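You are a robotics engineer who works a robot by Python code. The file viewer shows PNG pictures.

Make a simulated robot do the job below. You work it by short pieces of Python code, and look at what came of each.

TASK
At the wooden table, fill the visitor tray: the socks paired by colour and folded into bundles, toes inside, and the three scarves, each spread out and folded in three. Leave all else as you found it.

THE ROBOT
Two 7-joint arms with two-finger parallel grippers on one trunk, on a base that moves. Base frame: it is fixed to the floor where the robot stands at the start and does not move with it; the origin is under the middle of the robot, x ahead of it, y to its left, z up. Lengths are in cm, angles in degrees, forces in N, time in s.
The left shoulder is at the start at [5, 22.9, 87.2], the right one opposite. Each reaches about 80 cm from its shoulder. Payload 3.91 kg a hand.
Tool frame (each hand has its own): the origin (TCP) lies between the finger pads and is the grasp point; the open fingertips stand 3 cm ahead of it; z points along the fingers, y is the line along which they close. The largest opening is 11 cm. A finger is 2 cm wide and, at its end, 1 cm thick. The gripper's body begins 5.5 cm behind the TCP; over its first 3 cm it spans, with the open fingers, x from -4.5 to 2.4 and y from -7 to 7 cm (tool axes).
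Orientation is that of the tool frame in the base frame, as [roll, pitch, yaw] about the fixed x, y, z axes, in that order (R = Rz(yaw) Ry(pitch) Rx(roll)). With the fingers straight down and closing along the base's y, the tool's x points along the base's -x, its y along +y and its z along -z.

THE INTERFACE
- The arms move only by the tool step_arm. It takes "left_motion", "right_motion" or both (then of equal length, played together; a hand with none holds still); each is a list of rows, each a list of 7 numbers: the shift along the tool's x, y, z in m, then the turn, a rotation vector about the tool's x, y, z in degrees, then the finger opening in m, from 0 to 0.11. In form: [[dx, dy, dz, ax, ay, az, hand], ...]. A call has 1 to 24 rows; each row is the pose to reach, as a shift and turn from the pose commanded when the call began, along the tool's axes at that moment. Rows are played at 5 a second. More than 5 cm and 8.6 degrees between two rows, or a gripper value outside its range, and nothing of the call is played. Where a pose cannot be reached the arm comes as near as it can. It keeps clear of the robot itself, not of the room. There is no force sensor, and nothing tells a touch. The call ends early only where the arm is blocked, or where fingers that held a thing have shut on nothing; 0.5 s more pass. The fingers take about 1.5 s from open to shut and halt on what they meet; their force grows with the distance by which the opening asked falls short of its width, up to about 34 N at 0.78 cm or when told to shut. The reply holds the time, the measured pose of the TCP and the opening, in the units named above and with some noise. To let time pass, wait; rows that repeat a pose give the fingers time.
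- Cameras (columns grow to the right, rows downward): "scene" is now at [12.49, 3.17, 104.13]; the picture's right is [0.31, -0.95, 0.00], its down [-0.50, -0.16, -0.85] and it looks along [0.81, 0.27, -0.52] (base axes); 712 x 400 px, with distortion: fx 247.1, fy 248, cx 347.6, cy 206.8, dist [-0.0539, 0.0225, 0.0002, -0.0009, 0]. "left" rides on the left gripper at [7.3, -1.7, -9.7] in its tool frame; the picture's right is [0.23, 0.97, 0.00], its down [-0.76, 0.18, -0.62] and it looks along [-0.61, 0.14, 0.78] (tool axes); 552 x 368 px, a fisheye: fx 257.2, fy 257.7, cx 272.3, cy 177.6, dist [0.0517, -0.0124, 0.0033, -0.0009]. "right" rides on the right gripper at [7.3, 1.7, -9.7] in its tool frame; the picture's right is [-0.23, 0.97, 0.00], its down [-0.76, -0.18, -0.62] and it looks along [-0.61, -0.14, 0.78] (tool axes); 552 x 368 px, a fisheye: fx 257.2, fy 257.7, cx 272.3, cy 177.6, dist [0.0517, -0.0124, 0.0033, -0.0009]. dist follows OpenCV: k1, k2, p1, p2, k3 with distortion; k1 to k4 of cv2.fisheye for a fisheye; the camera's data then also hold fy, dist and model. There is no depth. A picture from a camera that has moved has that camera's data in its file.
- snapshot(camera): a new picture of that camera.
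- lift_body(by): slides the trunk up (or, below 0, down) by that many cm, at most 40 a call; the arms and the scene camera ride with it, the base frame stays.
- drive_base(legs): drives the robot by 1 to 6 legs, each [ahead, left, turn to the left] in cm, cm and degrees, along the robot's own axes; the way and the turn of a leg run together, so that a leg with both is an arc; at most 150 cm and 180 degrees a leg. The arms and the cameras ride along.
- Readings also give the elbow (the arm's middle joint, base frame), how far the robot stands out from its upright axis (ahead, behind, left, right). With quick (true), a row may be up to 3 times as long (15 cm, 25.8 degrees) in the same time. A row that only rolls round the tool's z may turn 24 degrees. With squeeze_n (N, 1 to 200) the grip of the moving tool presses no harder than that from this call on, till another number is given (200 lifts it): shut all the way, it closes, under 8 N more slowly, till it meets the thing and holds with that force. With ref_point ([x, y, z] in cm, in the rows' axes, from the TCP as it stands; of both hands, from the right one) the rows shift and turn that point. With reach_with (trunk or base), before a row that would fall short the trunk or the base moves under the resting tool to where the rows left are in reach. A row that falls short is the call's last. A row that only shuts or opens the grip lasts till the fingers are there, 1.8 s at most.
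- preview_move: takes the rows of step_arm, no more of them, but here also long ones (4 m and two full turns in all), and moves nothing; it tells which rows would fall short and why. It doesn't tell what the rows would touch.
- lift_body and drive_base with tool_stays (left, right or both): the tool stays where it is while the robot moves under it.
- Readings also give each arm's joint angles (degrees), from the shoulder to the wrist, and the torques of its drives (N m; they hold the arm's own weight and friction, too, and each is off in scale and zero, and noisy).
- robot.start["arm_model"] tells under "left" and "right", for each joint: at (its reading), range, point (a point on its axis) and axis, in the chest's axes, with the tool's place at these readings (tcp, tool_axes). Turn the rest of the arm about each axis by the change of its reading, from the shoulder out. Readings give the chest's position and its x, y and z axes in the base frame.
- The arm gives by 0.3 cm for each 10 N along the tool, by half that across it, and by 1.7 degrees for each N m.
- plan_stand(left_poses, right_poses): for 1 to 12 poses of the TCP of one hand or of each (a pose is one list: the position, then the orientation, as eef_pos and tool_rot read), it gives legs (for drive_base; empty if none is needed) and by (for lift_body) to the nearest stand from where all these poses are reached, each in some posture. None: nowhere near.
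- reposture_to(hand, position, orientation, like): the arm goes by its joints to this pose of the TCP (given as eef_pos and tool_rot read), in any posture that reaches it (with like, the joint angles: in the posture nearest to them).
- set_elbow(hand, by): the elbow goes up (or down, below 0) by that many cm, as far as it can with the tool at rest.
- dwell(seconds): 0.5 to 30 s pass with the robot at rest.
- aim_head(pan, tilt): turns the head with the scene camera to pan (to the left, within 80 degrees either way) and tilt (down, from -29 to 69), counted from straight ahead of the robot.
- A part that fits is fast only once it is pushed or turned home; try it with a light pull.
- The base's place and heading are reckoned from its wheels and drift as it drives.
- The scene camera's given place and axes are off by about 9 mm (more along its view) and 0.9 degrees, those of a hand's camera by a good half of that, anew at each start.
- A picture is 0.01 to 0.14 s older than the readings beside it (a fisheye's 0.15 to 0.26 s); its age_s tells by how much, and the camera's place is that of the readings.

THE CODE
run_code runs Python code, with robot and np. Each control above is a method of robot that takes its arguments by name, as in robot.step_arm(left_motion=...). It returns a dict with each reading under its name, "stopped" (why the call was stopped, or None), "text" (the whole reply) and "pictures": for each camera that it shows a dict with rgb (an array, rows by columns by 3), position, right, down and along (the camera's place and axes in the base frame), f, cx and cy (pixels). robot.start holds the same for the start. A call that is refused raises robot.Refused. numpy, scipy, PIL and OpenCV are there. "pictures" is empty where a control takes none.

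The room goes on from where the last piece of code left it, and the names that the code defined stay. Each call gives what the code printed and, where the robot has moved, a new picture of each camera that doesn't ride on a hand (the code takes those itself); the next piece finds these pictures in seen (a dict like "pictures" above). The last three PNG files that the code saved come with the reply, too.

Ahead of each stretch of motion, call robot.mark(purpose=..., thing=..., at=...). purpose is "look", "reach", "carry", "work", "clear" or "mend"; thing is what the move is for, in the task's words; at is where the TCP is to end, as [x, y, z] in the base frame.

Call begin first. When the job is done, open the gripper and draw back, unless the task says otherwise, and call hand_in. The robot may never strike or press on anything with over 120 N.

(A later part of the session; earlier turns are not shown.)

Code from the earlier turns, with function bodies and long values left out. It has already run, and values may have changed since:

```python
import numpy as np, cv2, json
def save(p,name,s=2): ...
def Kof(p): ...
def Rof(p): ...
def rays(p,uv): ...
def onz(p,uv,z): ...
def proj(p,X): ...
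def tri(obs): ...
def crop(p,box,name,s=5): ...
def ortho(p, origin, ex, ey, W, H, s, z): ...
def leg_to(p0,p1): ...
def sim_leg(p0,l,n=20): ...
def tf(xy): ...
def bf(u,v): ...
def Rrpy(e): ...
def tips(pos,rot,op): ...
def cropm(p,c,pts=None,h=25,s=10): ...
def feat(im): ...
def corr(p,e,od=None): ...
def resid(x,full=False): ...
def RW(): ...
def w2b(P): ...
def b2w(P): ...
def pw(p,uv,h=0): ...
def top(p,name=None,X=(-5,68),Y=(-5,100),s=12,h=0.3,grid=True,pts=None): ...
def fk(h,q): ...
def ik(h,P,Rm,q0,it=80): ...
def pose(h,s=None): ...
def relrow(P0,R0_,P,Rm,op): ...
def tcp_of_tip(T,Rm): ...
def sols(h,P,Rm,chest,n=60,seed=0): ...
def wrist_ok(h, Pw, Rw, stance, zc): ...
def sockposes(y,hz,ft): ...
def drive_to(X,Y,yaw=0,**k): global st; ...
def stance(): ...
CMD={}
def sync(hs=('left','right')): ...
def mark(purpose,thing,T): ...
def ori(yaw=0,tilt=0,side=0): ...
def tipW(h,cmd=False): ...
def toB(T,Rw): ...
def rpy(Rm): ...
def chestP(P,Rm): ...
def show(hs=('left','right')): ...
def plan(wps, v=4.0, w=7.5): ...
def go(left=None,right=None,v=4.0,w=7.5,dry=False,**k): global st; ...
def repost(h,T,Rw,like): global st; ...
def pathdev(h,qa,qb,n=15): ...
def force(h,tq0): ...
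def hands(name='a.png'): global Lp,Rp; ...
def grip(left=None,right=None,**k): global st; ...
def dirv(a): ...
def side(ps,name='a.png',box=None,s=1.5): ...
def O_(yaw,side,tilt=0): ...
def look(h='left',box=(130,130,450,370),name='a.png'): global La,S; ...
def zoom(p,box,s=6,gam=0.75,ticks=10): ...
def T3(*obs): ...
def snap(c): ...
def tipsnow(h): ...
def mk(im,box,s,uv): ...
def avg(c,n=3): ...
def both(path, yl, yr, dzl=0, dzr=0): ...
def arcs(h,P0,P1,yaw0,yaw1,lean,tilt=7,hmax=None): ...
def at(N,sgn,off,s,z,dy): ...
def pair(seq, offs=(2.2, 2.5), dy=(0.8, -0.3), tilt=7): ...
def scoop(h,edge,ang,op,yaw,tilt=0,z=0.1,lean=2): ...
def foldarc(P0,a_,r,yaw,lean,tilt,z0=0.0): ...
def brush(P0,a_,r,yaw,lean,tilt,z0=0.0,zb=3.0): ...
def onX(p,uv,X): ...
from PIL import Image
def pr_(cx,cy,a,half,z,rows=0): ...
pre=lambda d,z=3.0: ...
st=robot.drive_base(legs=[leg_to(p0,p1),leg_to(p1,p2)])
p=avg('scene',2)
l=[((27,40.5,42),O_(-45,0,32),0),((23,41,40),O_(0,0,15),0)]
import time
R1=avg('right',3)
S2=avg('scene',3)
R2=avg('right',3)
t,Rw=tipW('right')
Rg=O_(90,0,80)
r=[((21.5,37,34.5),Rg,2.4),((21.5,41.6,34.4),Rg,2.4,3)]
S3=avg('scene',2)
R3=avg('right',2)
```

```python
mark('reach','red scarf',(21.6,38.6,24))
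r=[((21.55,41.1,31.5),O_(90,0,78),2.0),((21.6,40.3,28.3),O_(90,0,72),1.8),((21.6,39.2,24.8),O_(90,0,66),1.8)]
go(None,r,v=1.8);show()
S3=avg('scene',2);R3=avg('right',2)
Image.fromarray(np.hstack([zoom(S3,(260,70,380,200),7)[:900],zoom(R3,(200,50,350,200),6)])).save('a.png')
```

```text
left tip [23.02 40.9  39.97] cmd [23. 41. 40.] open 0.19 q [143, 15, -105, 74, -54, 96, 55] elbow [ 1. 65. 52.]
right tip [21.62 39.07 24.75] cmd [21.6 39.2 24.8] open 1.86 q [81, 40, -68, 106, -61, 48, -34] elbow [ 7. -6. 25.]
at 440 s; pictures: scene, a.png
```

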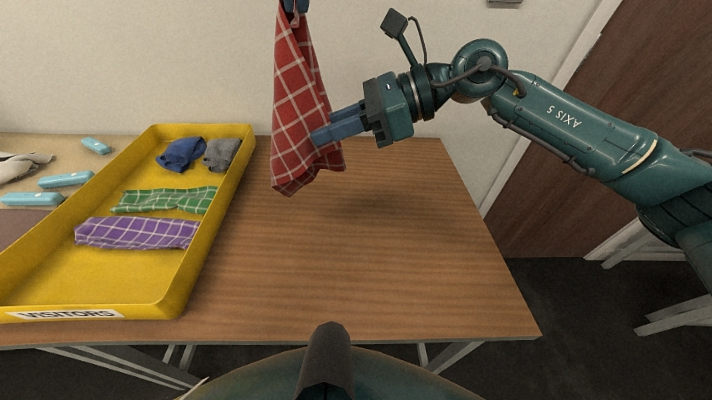

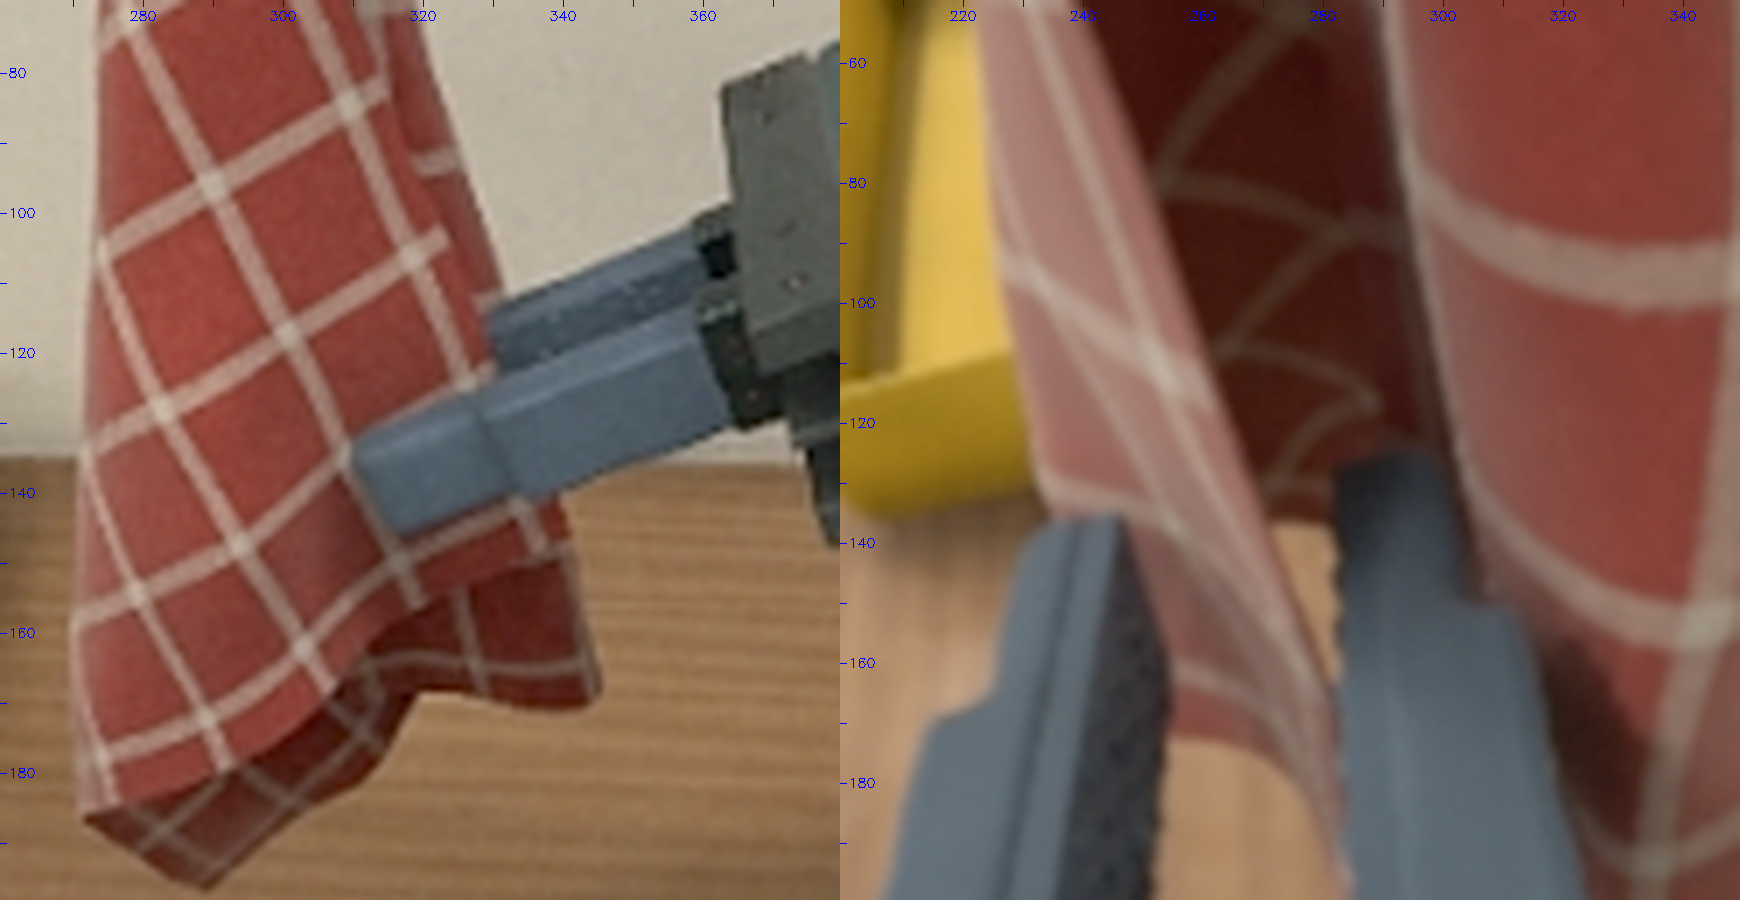

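```python
print(np.round(onX(S3,[(334,143),(341,148)],22.4),2),np.round(onX(S3,[(310,134),(316.5,146)],19.9),2))
Rg=O_(90,0,62)
go(None,[((21.7,37.5,23.3),Rg,1.6,2),((21.7,37.5,23.3),Rg,0,1),((21.7,37.5,23.3),Rg,0,1)],v=1.8);show()
S3=avg('scene',2);R3=avg('right',2)
Image.fromarray(np.hstack([zoom(S3,(260,70,380,200),7)[:900],zoom(R3,(200,50,350,200),6)])).save('a.png')
```

```text
[[22.4  36.4  23.19]
 [22.4  35.33 22.33]] [[19.9  39.57 26.07]
 [19.9  38.79 24.19]]
left tip [23.01 40.89 39.98] cmd [23. 41. 40.] open 0.19 q [143, 15, -105, 74, -54, 96, 55] elbow [ 1. 65. 52.]
right tip [21.71 37.45 23.28] cmd [21.7 37.5 23.3] open 0.19 q [81, 42, -69, 106, -62, 51, -34] elbow [ 7. -7. 25.]
at 442 s; pictures: scene, a.png
```

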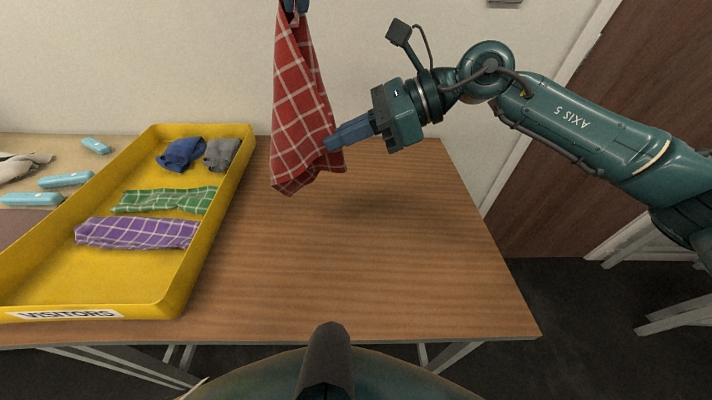

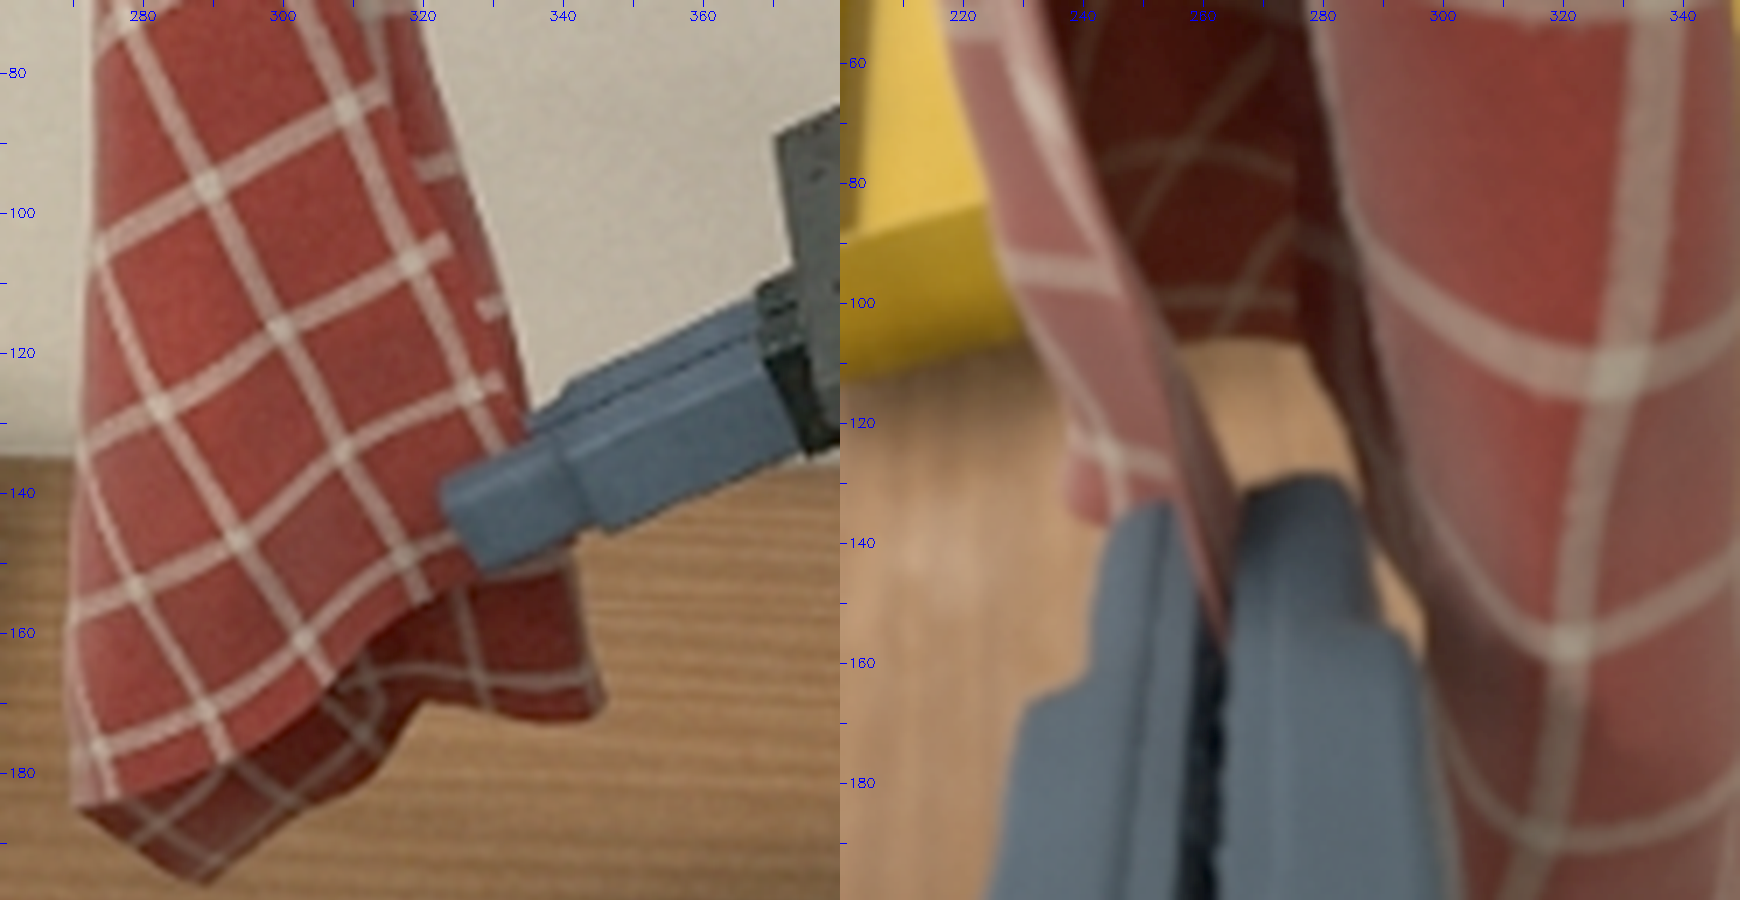

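```python
print(st["left joints allow a turn about the tool's z of"])
l=[];r=[]
for X,Y,Z,yaw,tl,a,d,tr in [(21.5,42,38.5,35,8,30,16.8,58),(19,43.5,36,72,2,58,17.2,48),(15,44.5,33.5,105,0,86,18.2,38)]:
    l.append(((X,Y,Z),O_(yaw,0,tl),0));r.append(((X-1.5,Y-d*np.sin(np.radians(a)),Z-d*np.cos(np.radians(a))),O_(90,0,tr),0))
go(l,r,dry=True)
mark('work','red scarf',l[-1][0])
go(l,r,v=2.5);show();print(st["left joints allow a turn about the tool's z of"])
time.sleep(1)
p=avg('scene',2);Image.fromarray(zoom(p,(200,0,500,260),4)).save('s.png');hands('a.png')
```

```text
Traceback (most recent call last):
  File "code149", line 1, in <module>
    print(st["left joints allow a turn about the tool's z of"])
          ~~^^^^^^^^^^^^^^^^^^^^^^^^^^^^^^^^^^^^^^^^^^^^^^^^^^
KeyError: "left joints allow a turn about the tool's z of"
at 442 s; pictures: none, as the robot has not moved
```

```python
print(robot.start['arm_model']['left'] if False else [ (j.get('range') if isinstance(j,dict) else j) for j in (robot.start['arm_model']['left'].get('joints',[]) if isinstance(robot.start['arm_model']['left'],dict) else [])])
l=[];r=[]
for X,Y,Z,yaw,tl,a,d,tr in [(21.5,42,38.5,35,8,30,16.8,58),(19,43.5,36,72,2,58,17.2,48),(15,44.5,33.5,105,0,86,18.2,38)]:
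    l.append(((X,Y,Z),O_(yaw,0,tl),0));r.append(((X-1.5,Y-d*np.sin(np.radians(a)),Z-d*np.cos(np.radians(a))),O_(90,0,tr),0))
out=plan({'left':l,'right':r},2.5,7.5)
t=robot.preview_move(**{h+'_motion':[relrow(*CMD[h],*q) for q in out[h]][:24] for h in out})['text'];print(len(out['left']),t[:500])
if 'every row' in t:
    mark('work','red scarf',l[-1][0])
    go(l,r,v=2.5);show()
    time.sleep(1)
    p=avg('scene',2);Image.fromarray(zoom(p,(200,0,500,260),4)).save('s.png');hands('a.png')
```

```text
[]
15 every row is in reach
left tip [14.99 44.23 33.57] cmd [15.  44.5 33.5] open 0.19 q [155, 20, -124, 93, -32, 88, 157] elbow [-4. 67. 55.]
right tip [13.4  26.38 32.23] cmd [13.5  26.34 32.23] open 0.19 q [104, 52, -65, 112, -53, 83, -18] elbow [  3. -11.  34.]
at 448 s; pictures: scene, s.png, a.png
```

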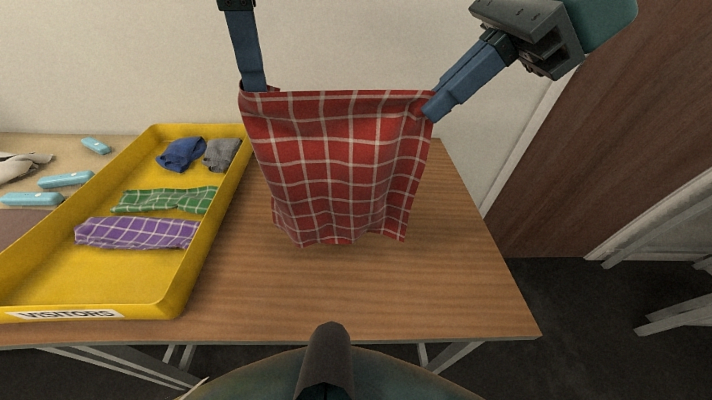

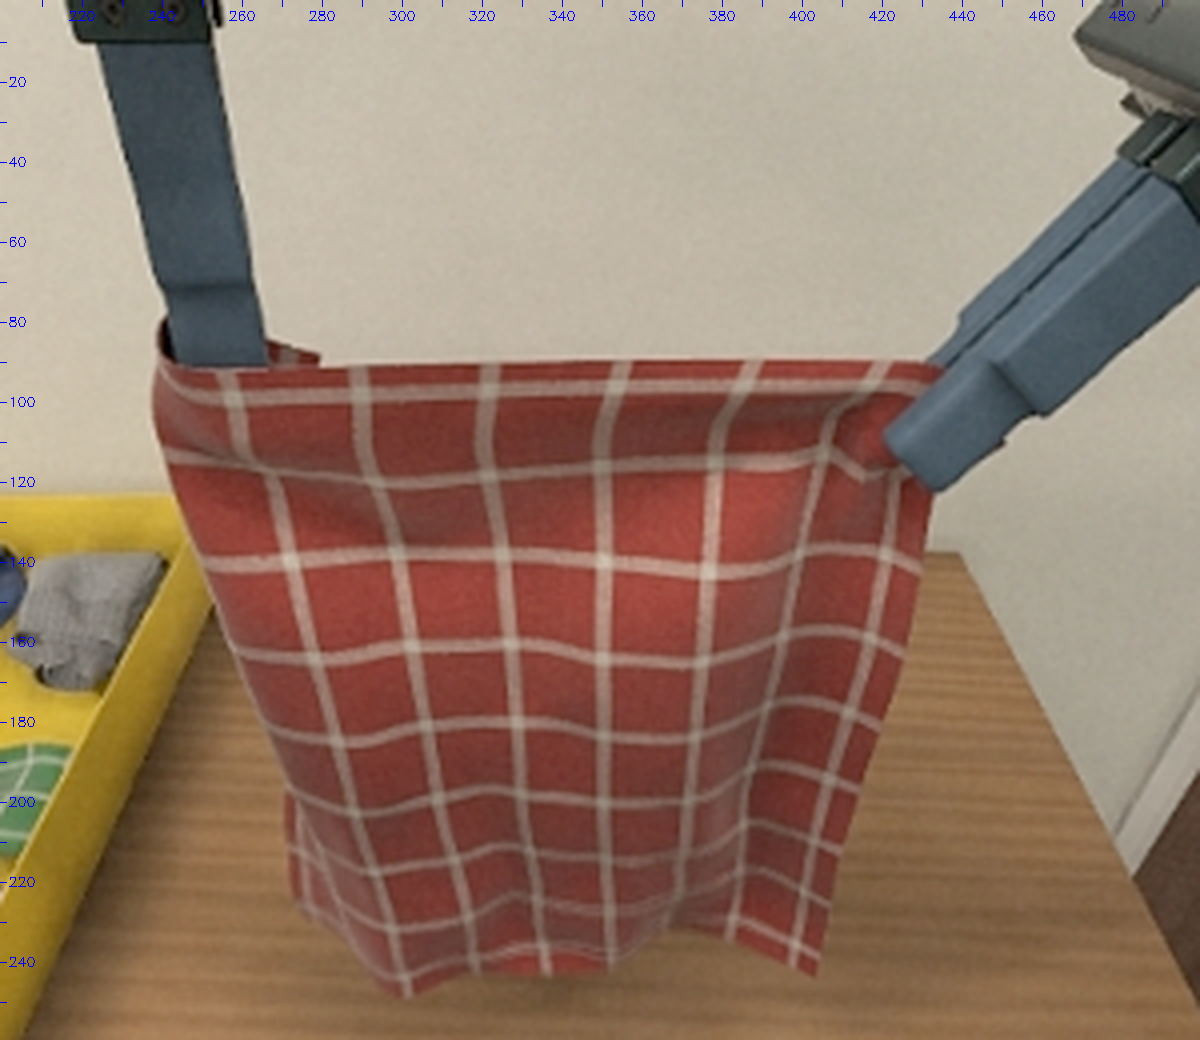

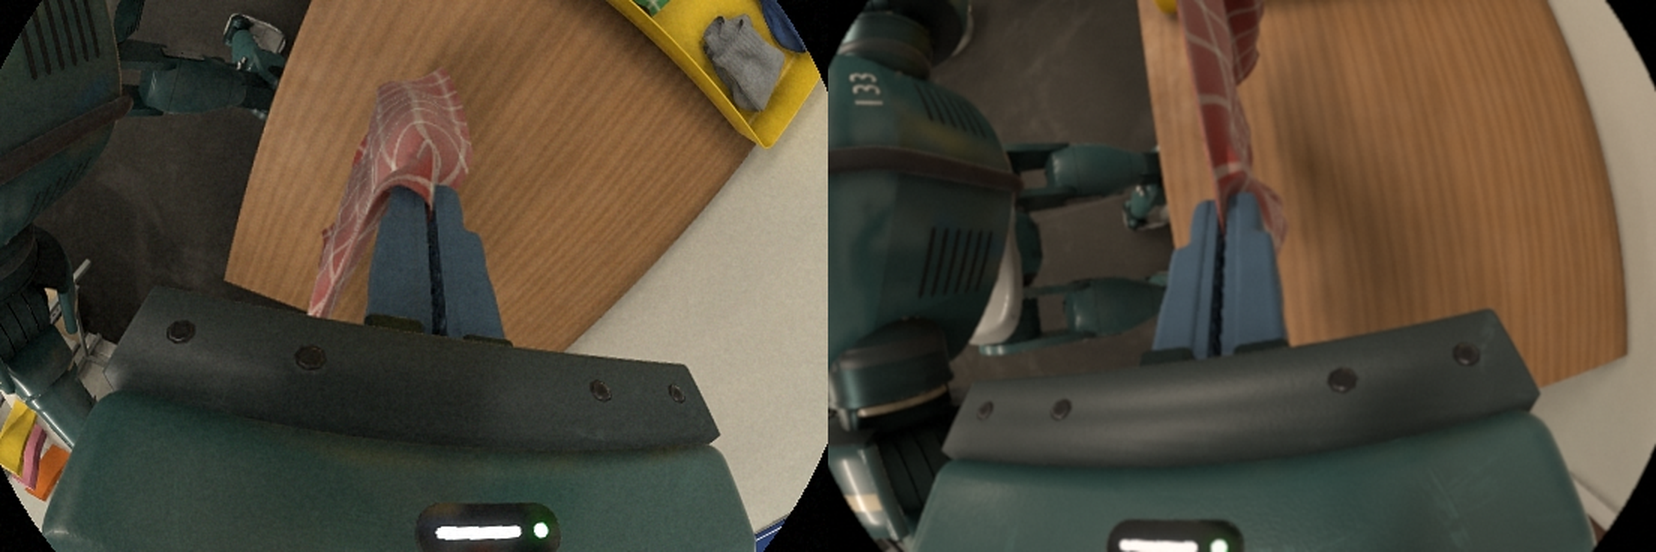

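```python
path=[(26,32,100,34,0),(33,26,98,30,0),(28,18,95,27,3),(18.5,9.5,88,24,6),(11.5,3.9,82,20,8),(8,1.9,78,18,8)]
l=[((X+0.8,44.0,Z+0.9),O_(yw,-ln,0),0) for X,Z,yw,tr,ln in path];r=[((X,26.2,Z),O_(90,-ln,tr),0) for X,Z,yw,tr,ln in path]
l[-1]=((8.8,43.9,2.3),l[-1][1],0)
out=plan({'left':l,'right':r},3,7.5);N=len(out['left']);idx=np.unique(np.round(np.linspace(0,N-1,min(N,24))).astype(int))
t=robot.preview_move(**{h+'_motion':[relrow(*CMD[h],*out[h][i]) for i in idx] for h in out})['text'];print(N,t[:700])
```

```text
23 left hand would fall short: row 23 (row 23: joint 3, 7 at its end (1 is at the shoulder); short by 2.1 cm and 2.0 degrees; another posture of the arm reaches the last pose; with reach_with the robot looks for a place from which the rows are in reach)
at 449 s; pictures: scene
```

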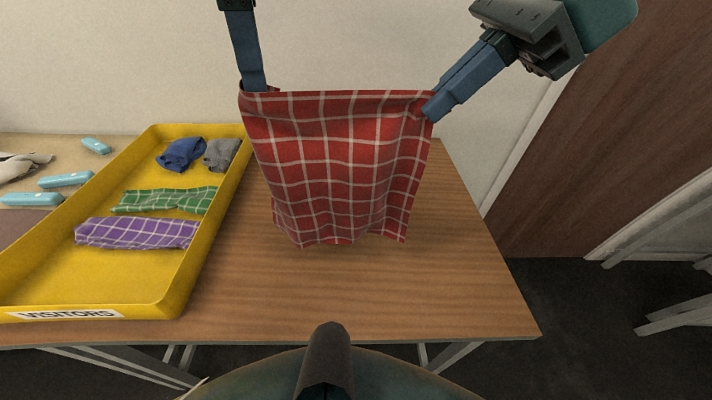

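```python
path=[(27,32,102,34,0,26.2),(34.5,26,100,30,0,26.2),(29.5,18,95,27,0,26.3),(20,9.5,85,24,0,26.5),(13,3.9,76,20,0,26.7),(9.5,1.9,70,18,0,26.8)]
l=[((X+0.8,44.0,Z+0.9),O_(yw,-ln,0),0) for X,Z,yw,tr,ln,yr in path];r=[((X,yr,Z),O_(90,-4,tr),0) for X,Z,yw,tr,ln,yr in path]
l[-1]=((10.3,43.9,2.3),l[-1][1],0)
out=plan({'left':l,'right':r},3,7.5);N=len(out['left']);idx=np.unique(np.round(np.linspace(0,N-1,min(N,24))).astype(int))
t=robot.preview_move(**{h+'_motion':[relrow(*CMD[h],*out[h][i]) for i in idx] for h in out})['text'];print(N,t[:700])
if 'every row' in t:
    mark('work','red scarf',l[-1][0])
    go(l,r,v=3);show()
    p=avg('scene',2);top(p,'t.png',X=(0,44),Y=(10,60),s=20);hands('a.png')
```

```text
23 every row is in reach
left tip [10.23 43.83  2.33] cmd [10.3 43.9  2.3] open 0.19 q [127, 15, -136, 125, -73, 44, 157] elbow [ 7. 65. 45.]
right tip [ 9.5  26.84  1.92] cmd [ 9.5 26.8  1.9] open 0.19 q [81, 49, -94, 135, -105, 68, -2] elbow [  4. -10.  25.]
at 454 s; pictures: scene, t.png, a.png
```

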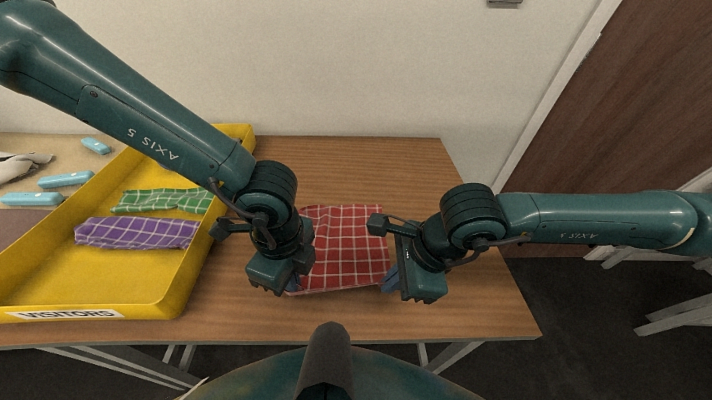

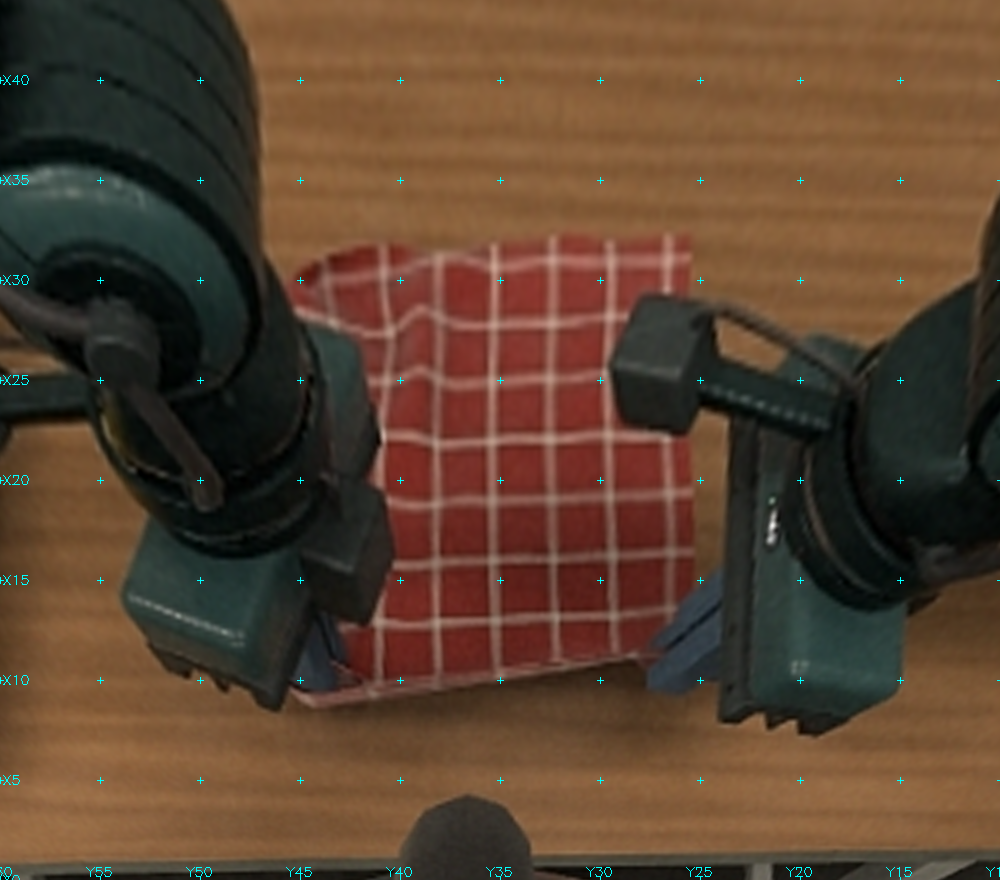

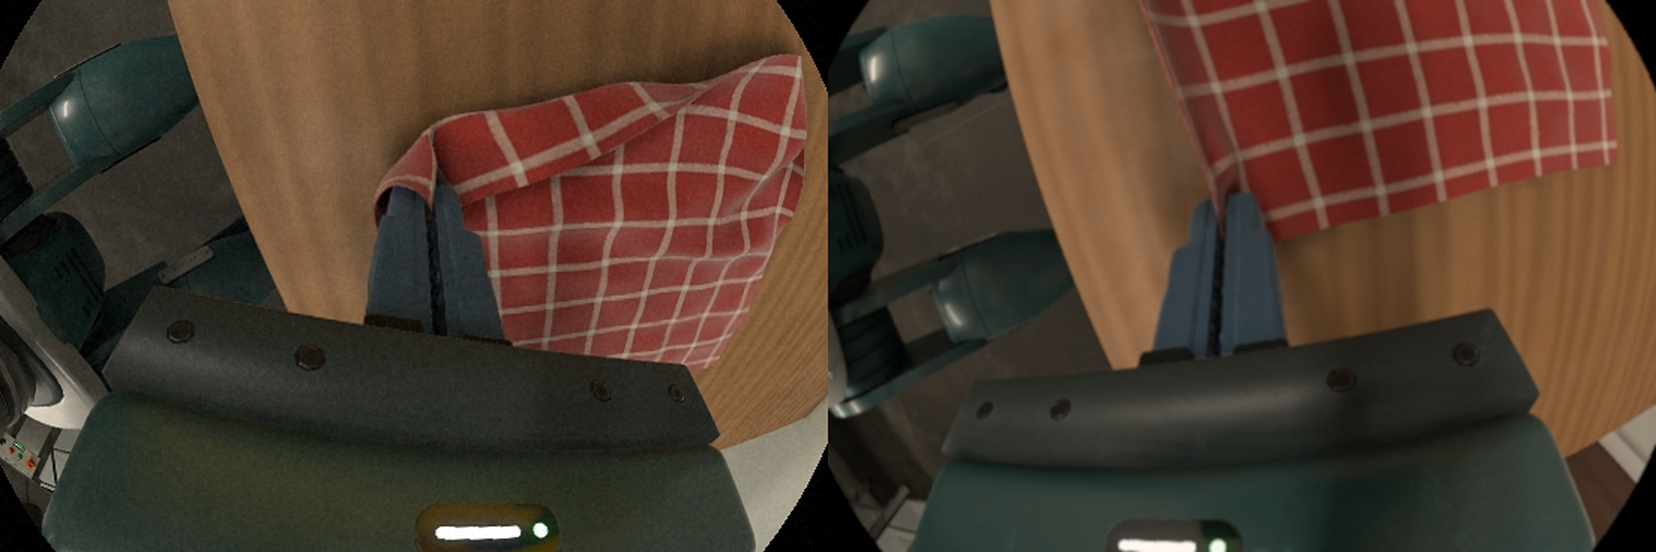

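```python
mark('work','red scarf',(8,51,2.2))
Rr=O_(90,-4,18)
l=[((10.0,44.2,2.2),O_(68,0,0),1.8,3),((9.3,47.5,2.0),O_(62,0,0),2.0),((8.2,51.5,2.0),O_(52,0,0),2.2),((8,52.5,5),O_(35,0,0),2.5),((11,51,13),O_(0,0,3),2.9)]
r=[((9.5,26.8,1.8),Rr,0,3),((9.5,26.8,1.7),Rr,0),((8.8,26.6,1.6),Rr,2.0),((5.5,26,1.9),O_(90,-2,15),2.4),((9,25,12),O_(90,0,9),2.9)]
go(l,r,dry=True)
go(l,r,v=2.2);show()
p=avg('scene',2);top(p,'t.png',X=(0,44),Y=(10,60),s=20);hands('a.png')
```

```text
14 rows: every row is in reach
left tip [10.98 50.96 13.06] cmd [11. 51. 13.] open 2.76 q [127, 45, -115, 130, -72, 76, 77] elbow [ 1. 79. 42.]
right tip [ 8.96 24.94 12.02] cmd [ 9. 25. 12.] open 2.79 q [95, 46, -84, 132, -80, 86, -2] elbow [ 6. -8. 31.]
at 458 s; pictures: scene, t.png, a.png
```

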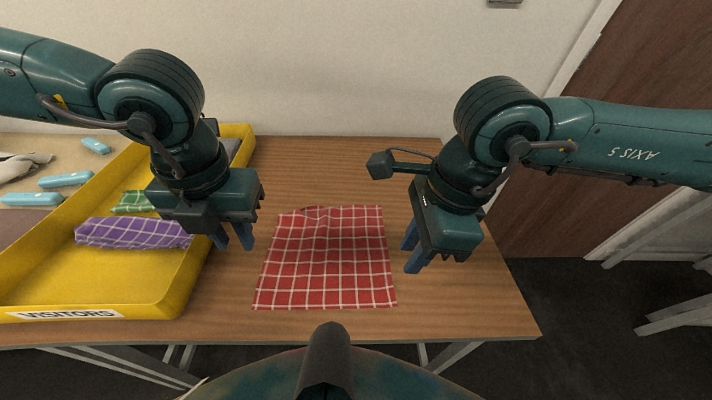

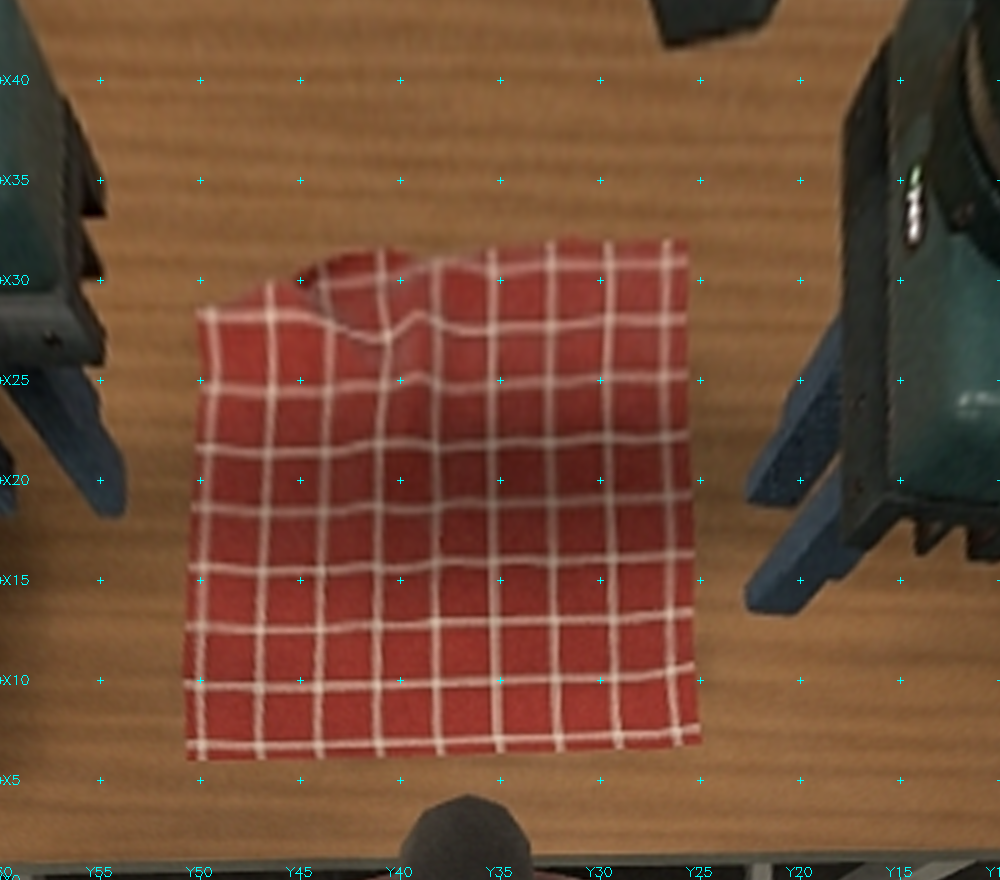

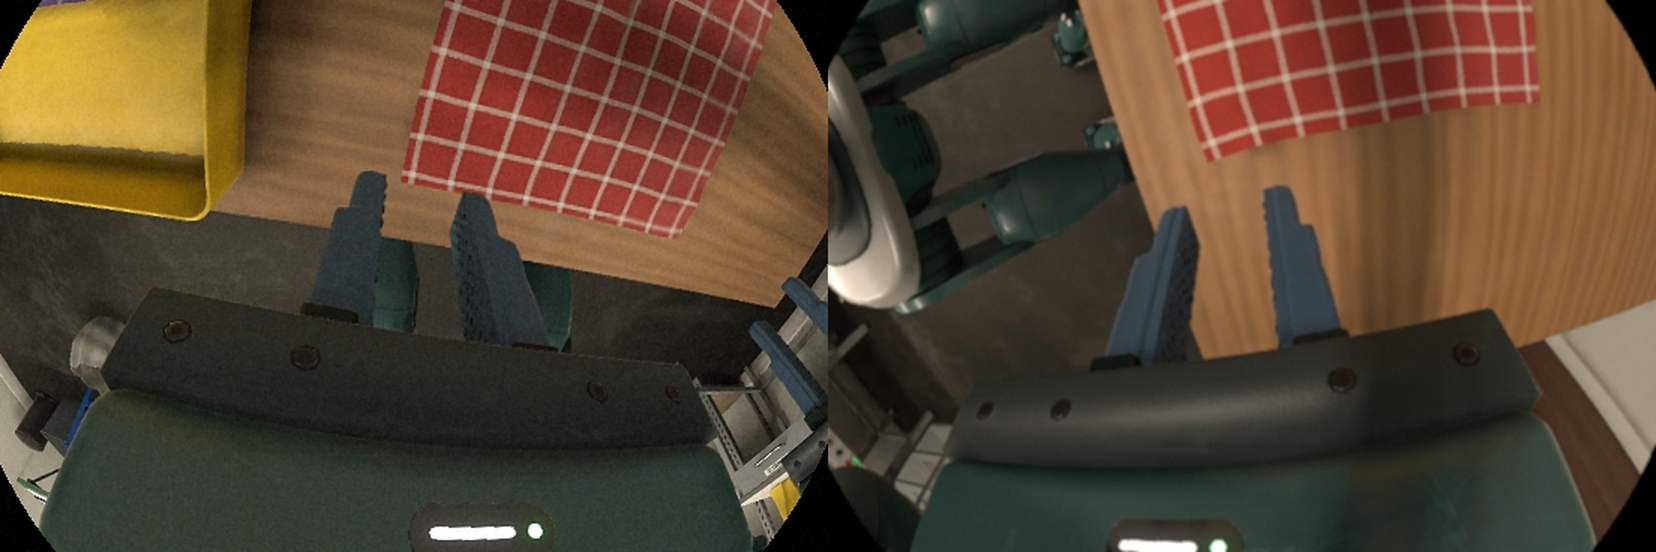

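```python
l=[((21,49,10),O_(-50,0,6),2.9),((29.5,46.3,4),O_(-90,-2,8),2.9)]
r=[((20,26,9.5),O_(90,0,8),2.9),((30.3,27.5,4),O_(90,2,8),2.9)]
go(l,r,dry=True)
mark('reach','red scarf',(30,46.3,0.3))
go(l,r,v=3.5);show()
Lp=avg('left',3);Rp=avg('right',3)
a=top(Lp,None,X=(19,36),Y=(37,54),s=45);b=top(Rp,None,X=(19,36),Y=(21,38),s=45)
Image.fromarray(np.hstack([a,b])).save('t.png');side([Lp,Rp])
```

```text
13 rows: every row is in reach
left tip [29.42 46.21  3.98] cmd [29.5 46.3  4. ] open 2.76 q [98, 27, -107, 81, -73, 73, -41] elbow [10. 71. 32.]
right tip [30.32 27.39  4.06] cmd [30.3 27.5  4. ] open 2.79 q [86, 25, -89, 77, -86, 84, -38] elbow [12.  1. 27.]
at 461 s; pictures: scene, t.png, a.png
```

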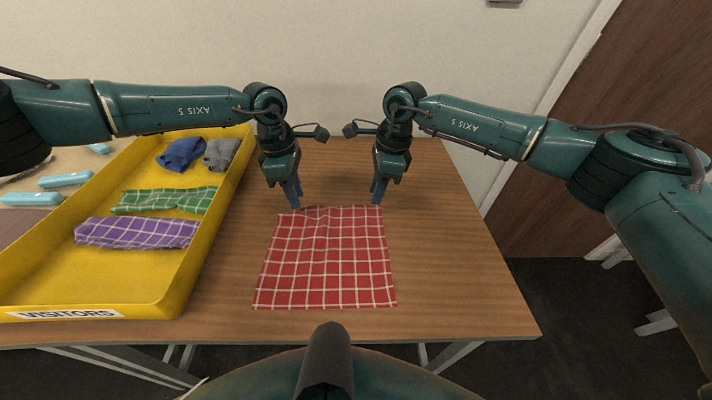

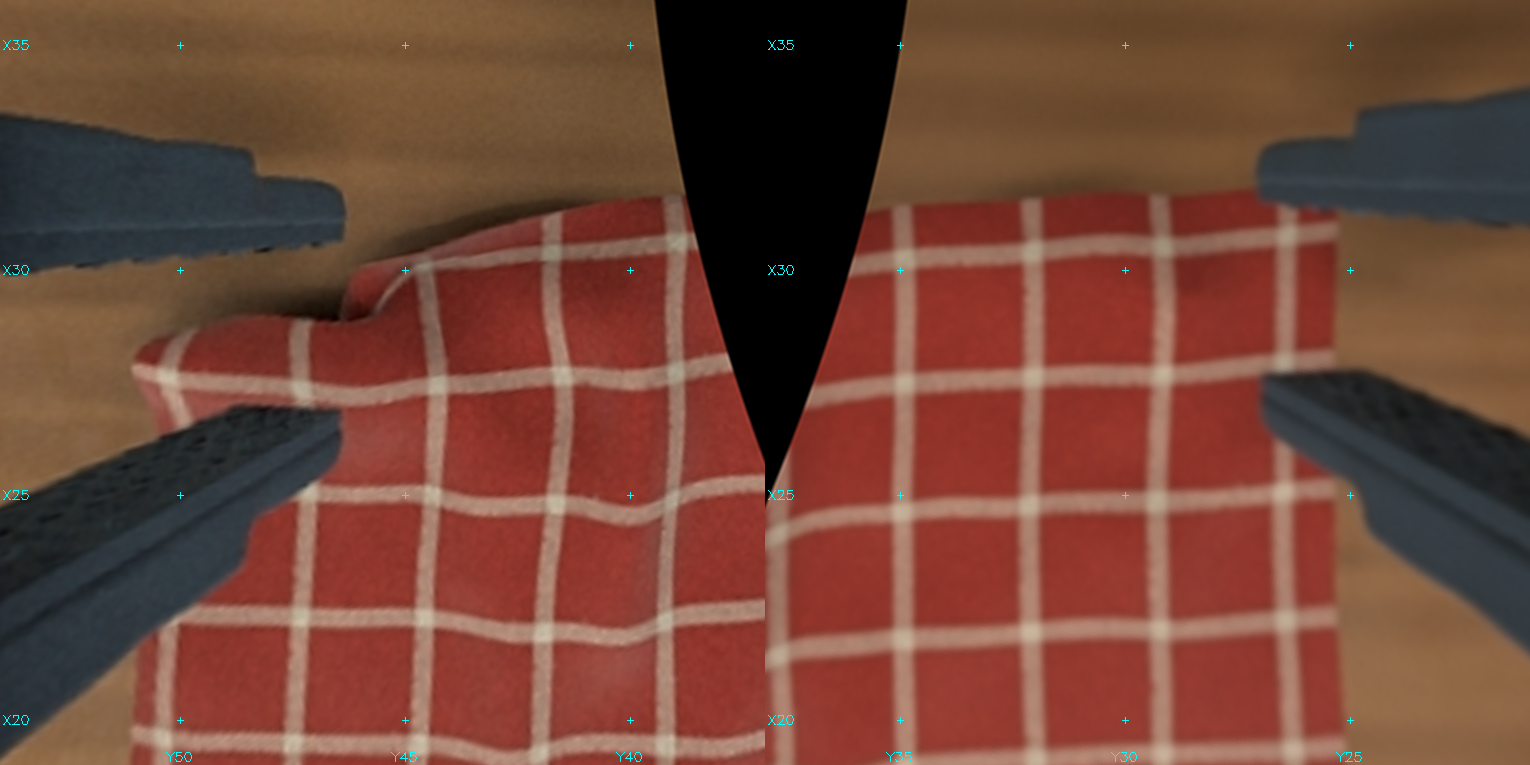

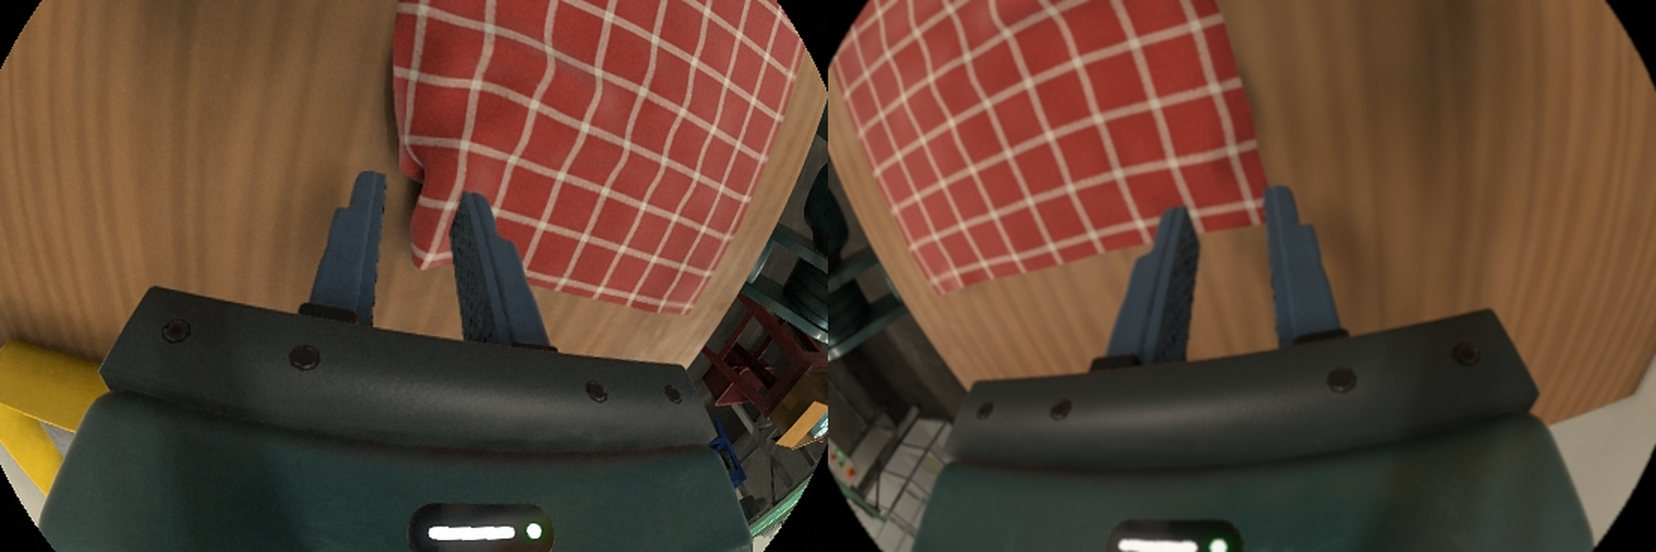

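```python
dl,cl=scoop('left',(31.2,44.4),180,2.6,-90,10,0.0,2.8);dr,cr=scoop('right',(32.2,27.6),180,2.7,90,10,0.03,2)
go(pre(dl,1.8)+dl+cl,pre(dr,1.8)+dr+cr,dry=True)
go(pre(dl,1.8)+dl+cl,pre(dr,1.8)+dr+cr,v=2);show()
hands('b.png')
if min(st['left_opening'],st['right_opening'])>0.08:
    PL=tuple(cl[-1][0][:2]);PR=tuple(cr[-1][0][:2]);rl,rr,LN=5.8,6.1,45
    l=foldarc(PL,180,rl,-90,LN,10,0.3);r=foldarc(PR,180,rr,90,-LN,10,0.0)
    mark('work','red scarf',l[-1][0])
    go(l[:2],r[:2],v=2.5);show();hands('a.png')
    p=avg('scene',2);Image.fromarray(zoom(p,(240,170,420,320),7)).save('s.png')
```

```text
10 rows: every row is in reach
left tip [28.67 44.32  0.44] cmd [28.75 44.4   0.  ] open 0.19 q [94, 26, -109, 80, -74, 68, -40] elbow [11. 70. 30.]
right tip [29.65 27.52  0.28] cmd [29.65 27.6   0.03] open 0.47 q [82, 26, -90, 79, -88, 78, -38] elbow [11.  1. 25.]
left tip [25.83 44.35  5.52] cmd [25.85 44.4   5.52] open 0.19 q [104, 34, -111, 104, -89, 61, -20] elbow [ 8. 74. 34.]
right tip [26.62 27.49  5.53] cmd [26.6  27.6   5.49] open 0.19 q [88, 35, -91, 102, -98, 74, -20] elbow [ 9. -3. 28.]
at 470 s; pictures: scene, b.png, a.png, s.png
```

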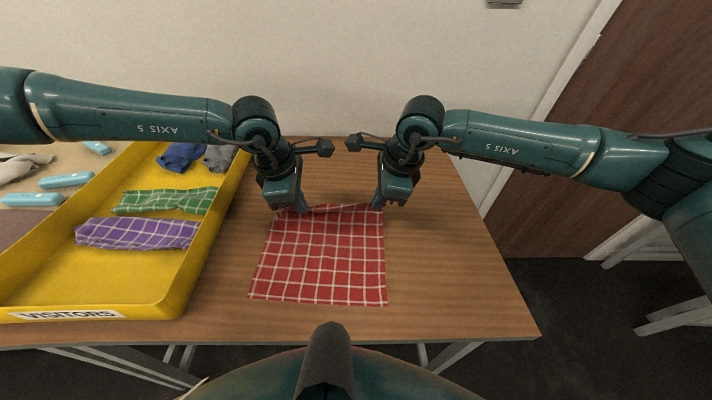

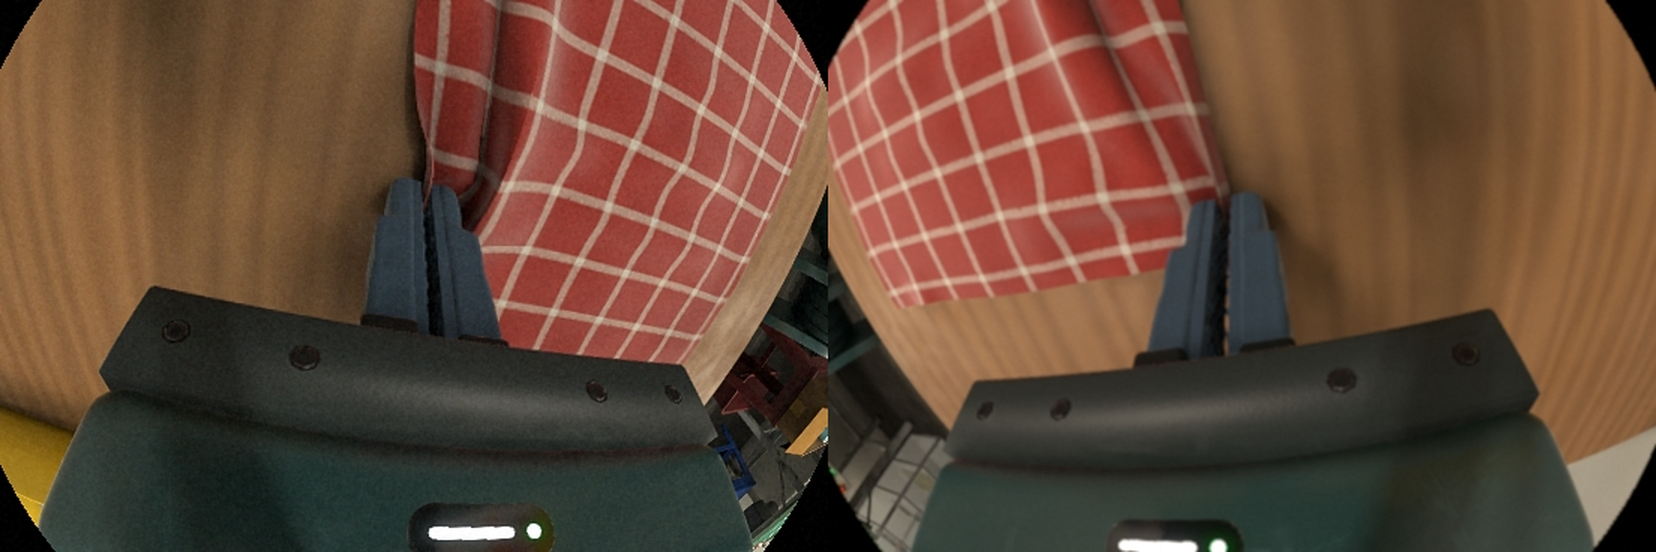

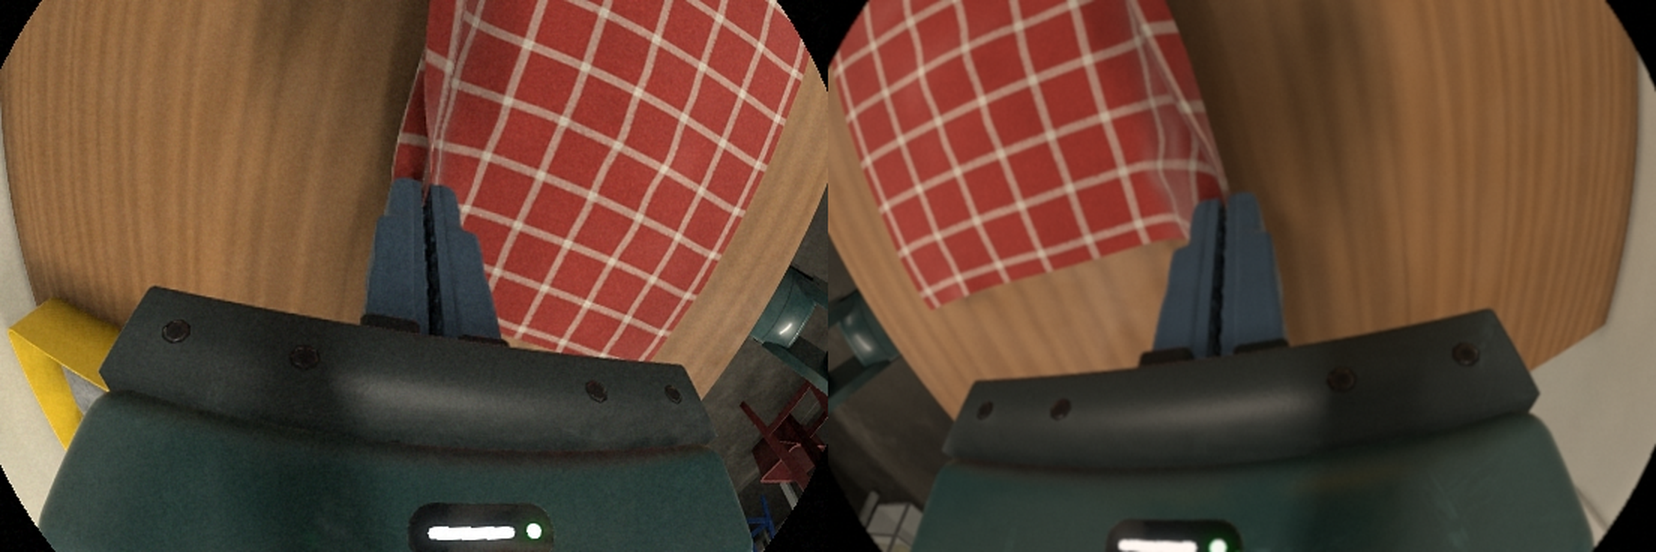

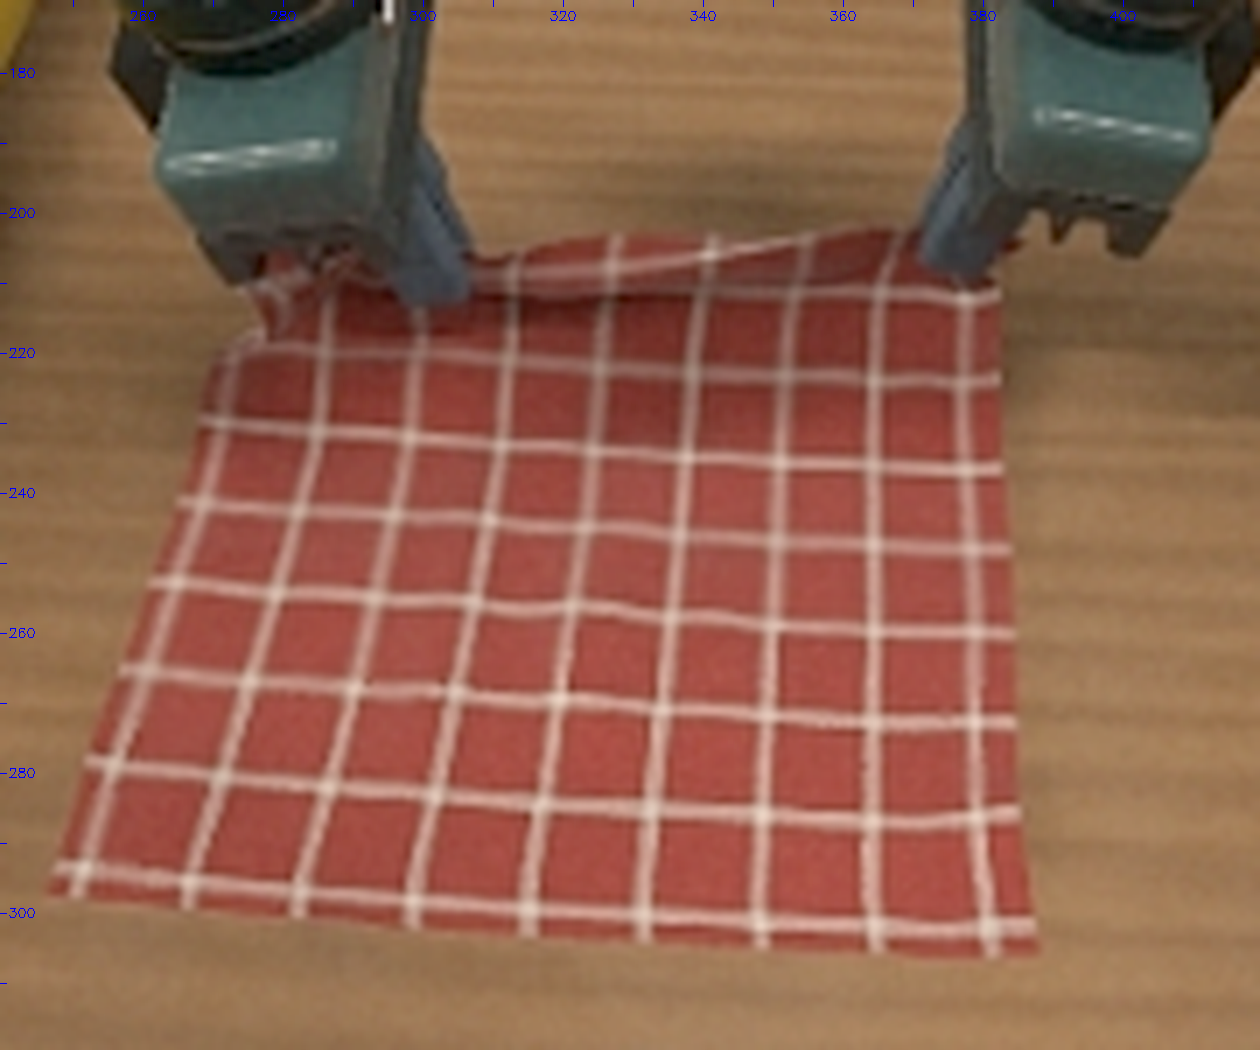

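```python
p=avg('scene',6);Image.fromarray(zoom(p,(255,190,335,240),16)).save('s.png');top(p,'t.png',X=(2,38),Y=(20,58),s=26)
```

```text
at 470 s; pictures: s.png, t.png
```

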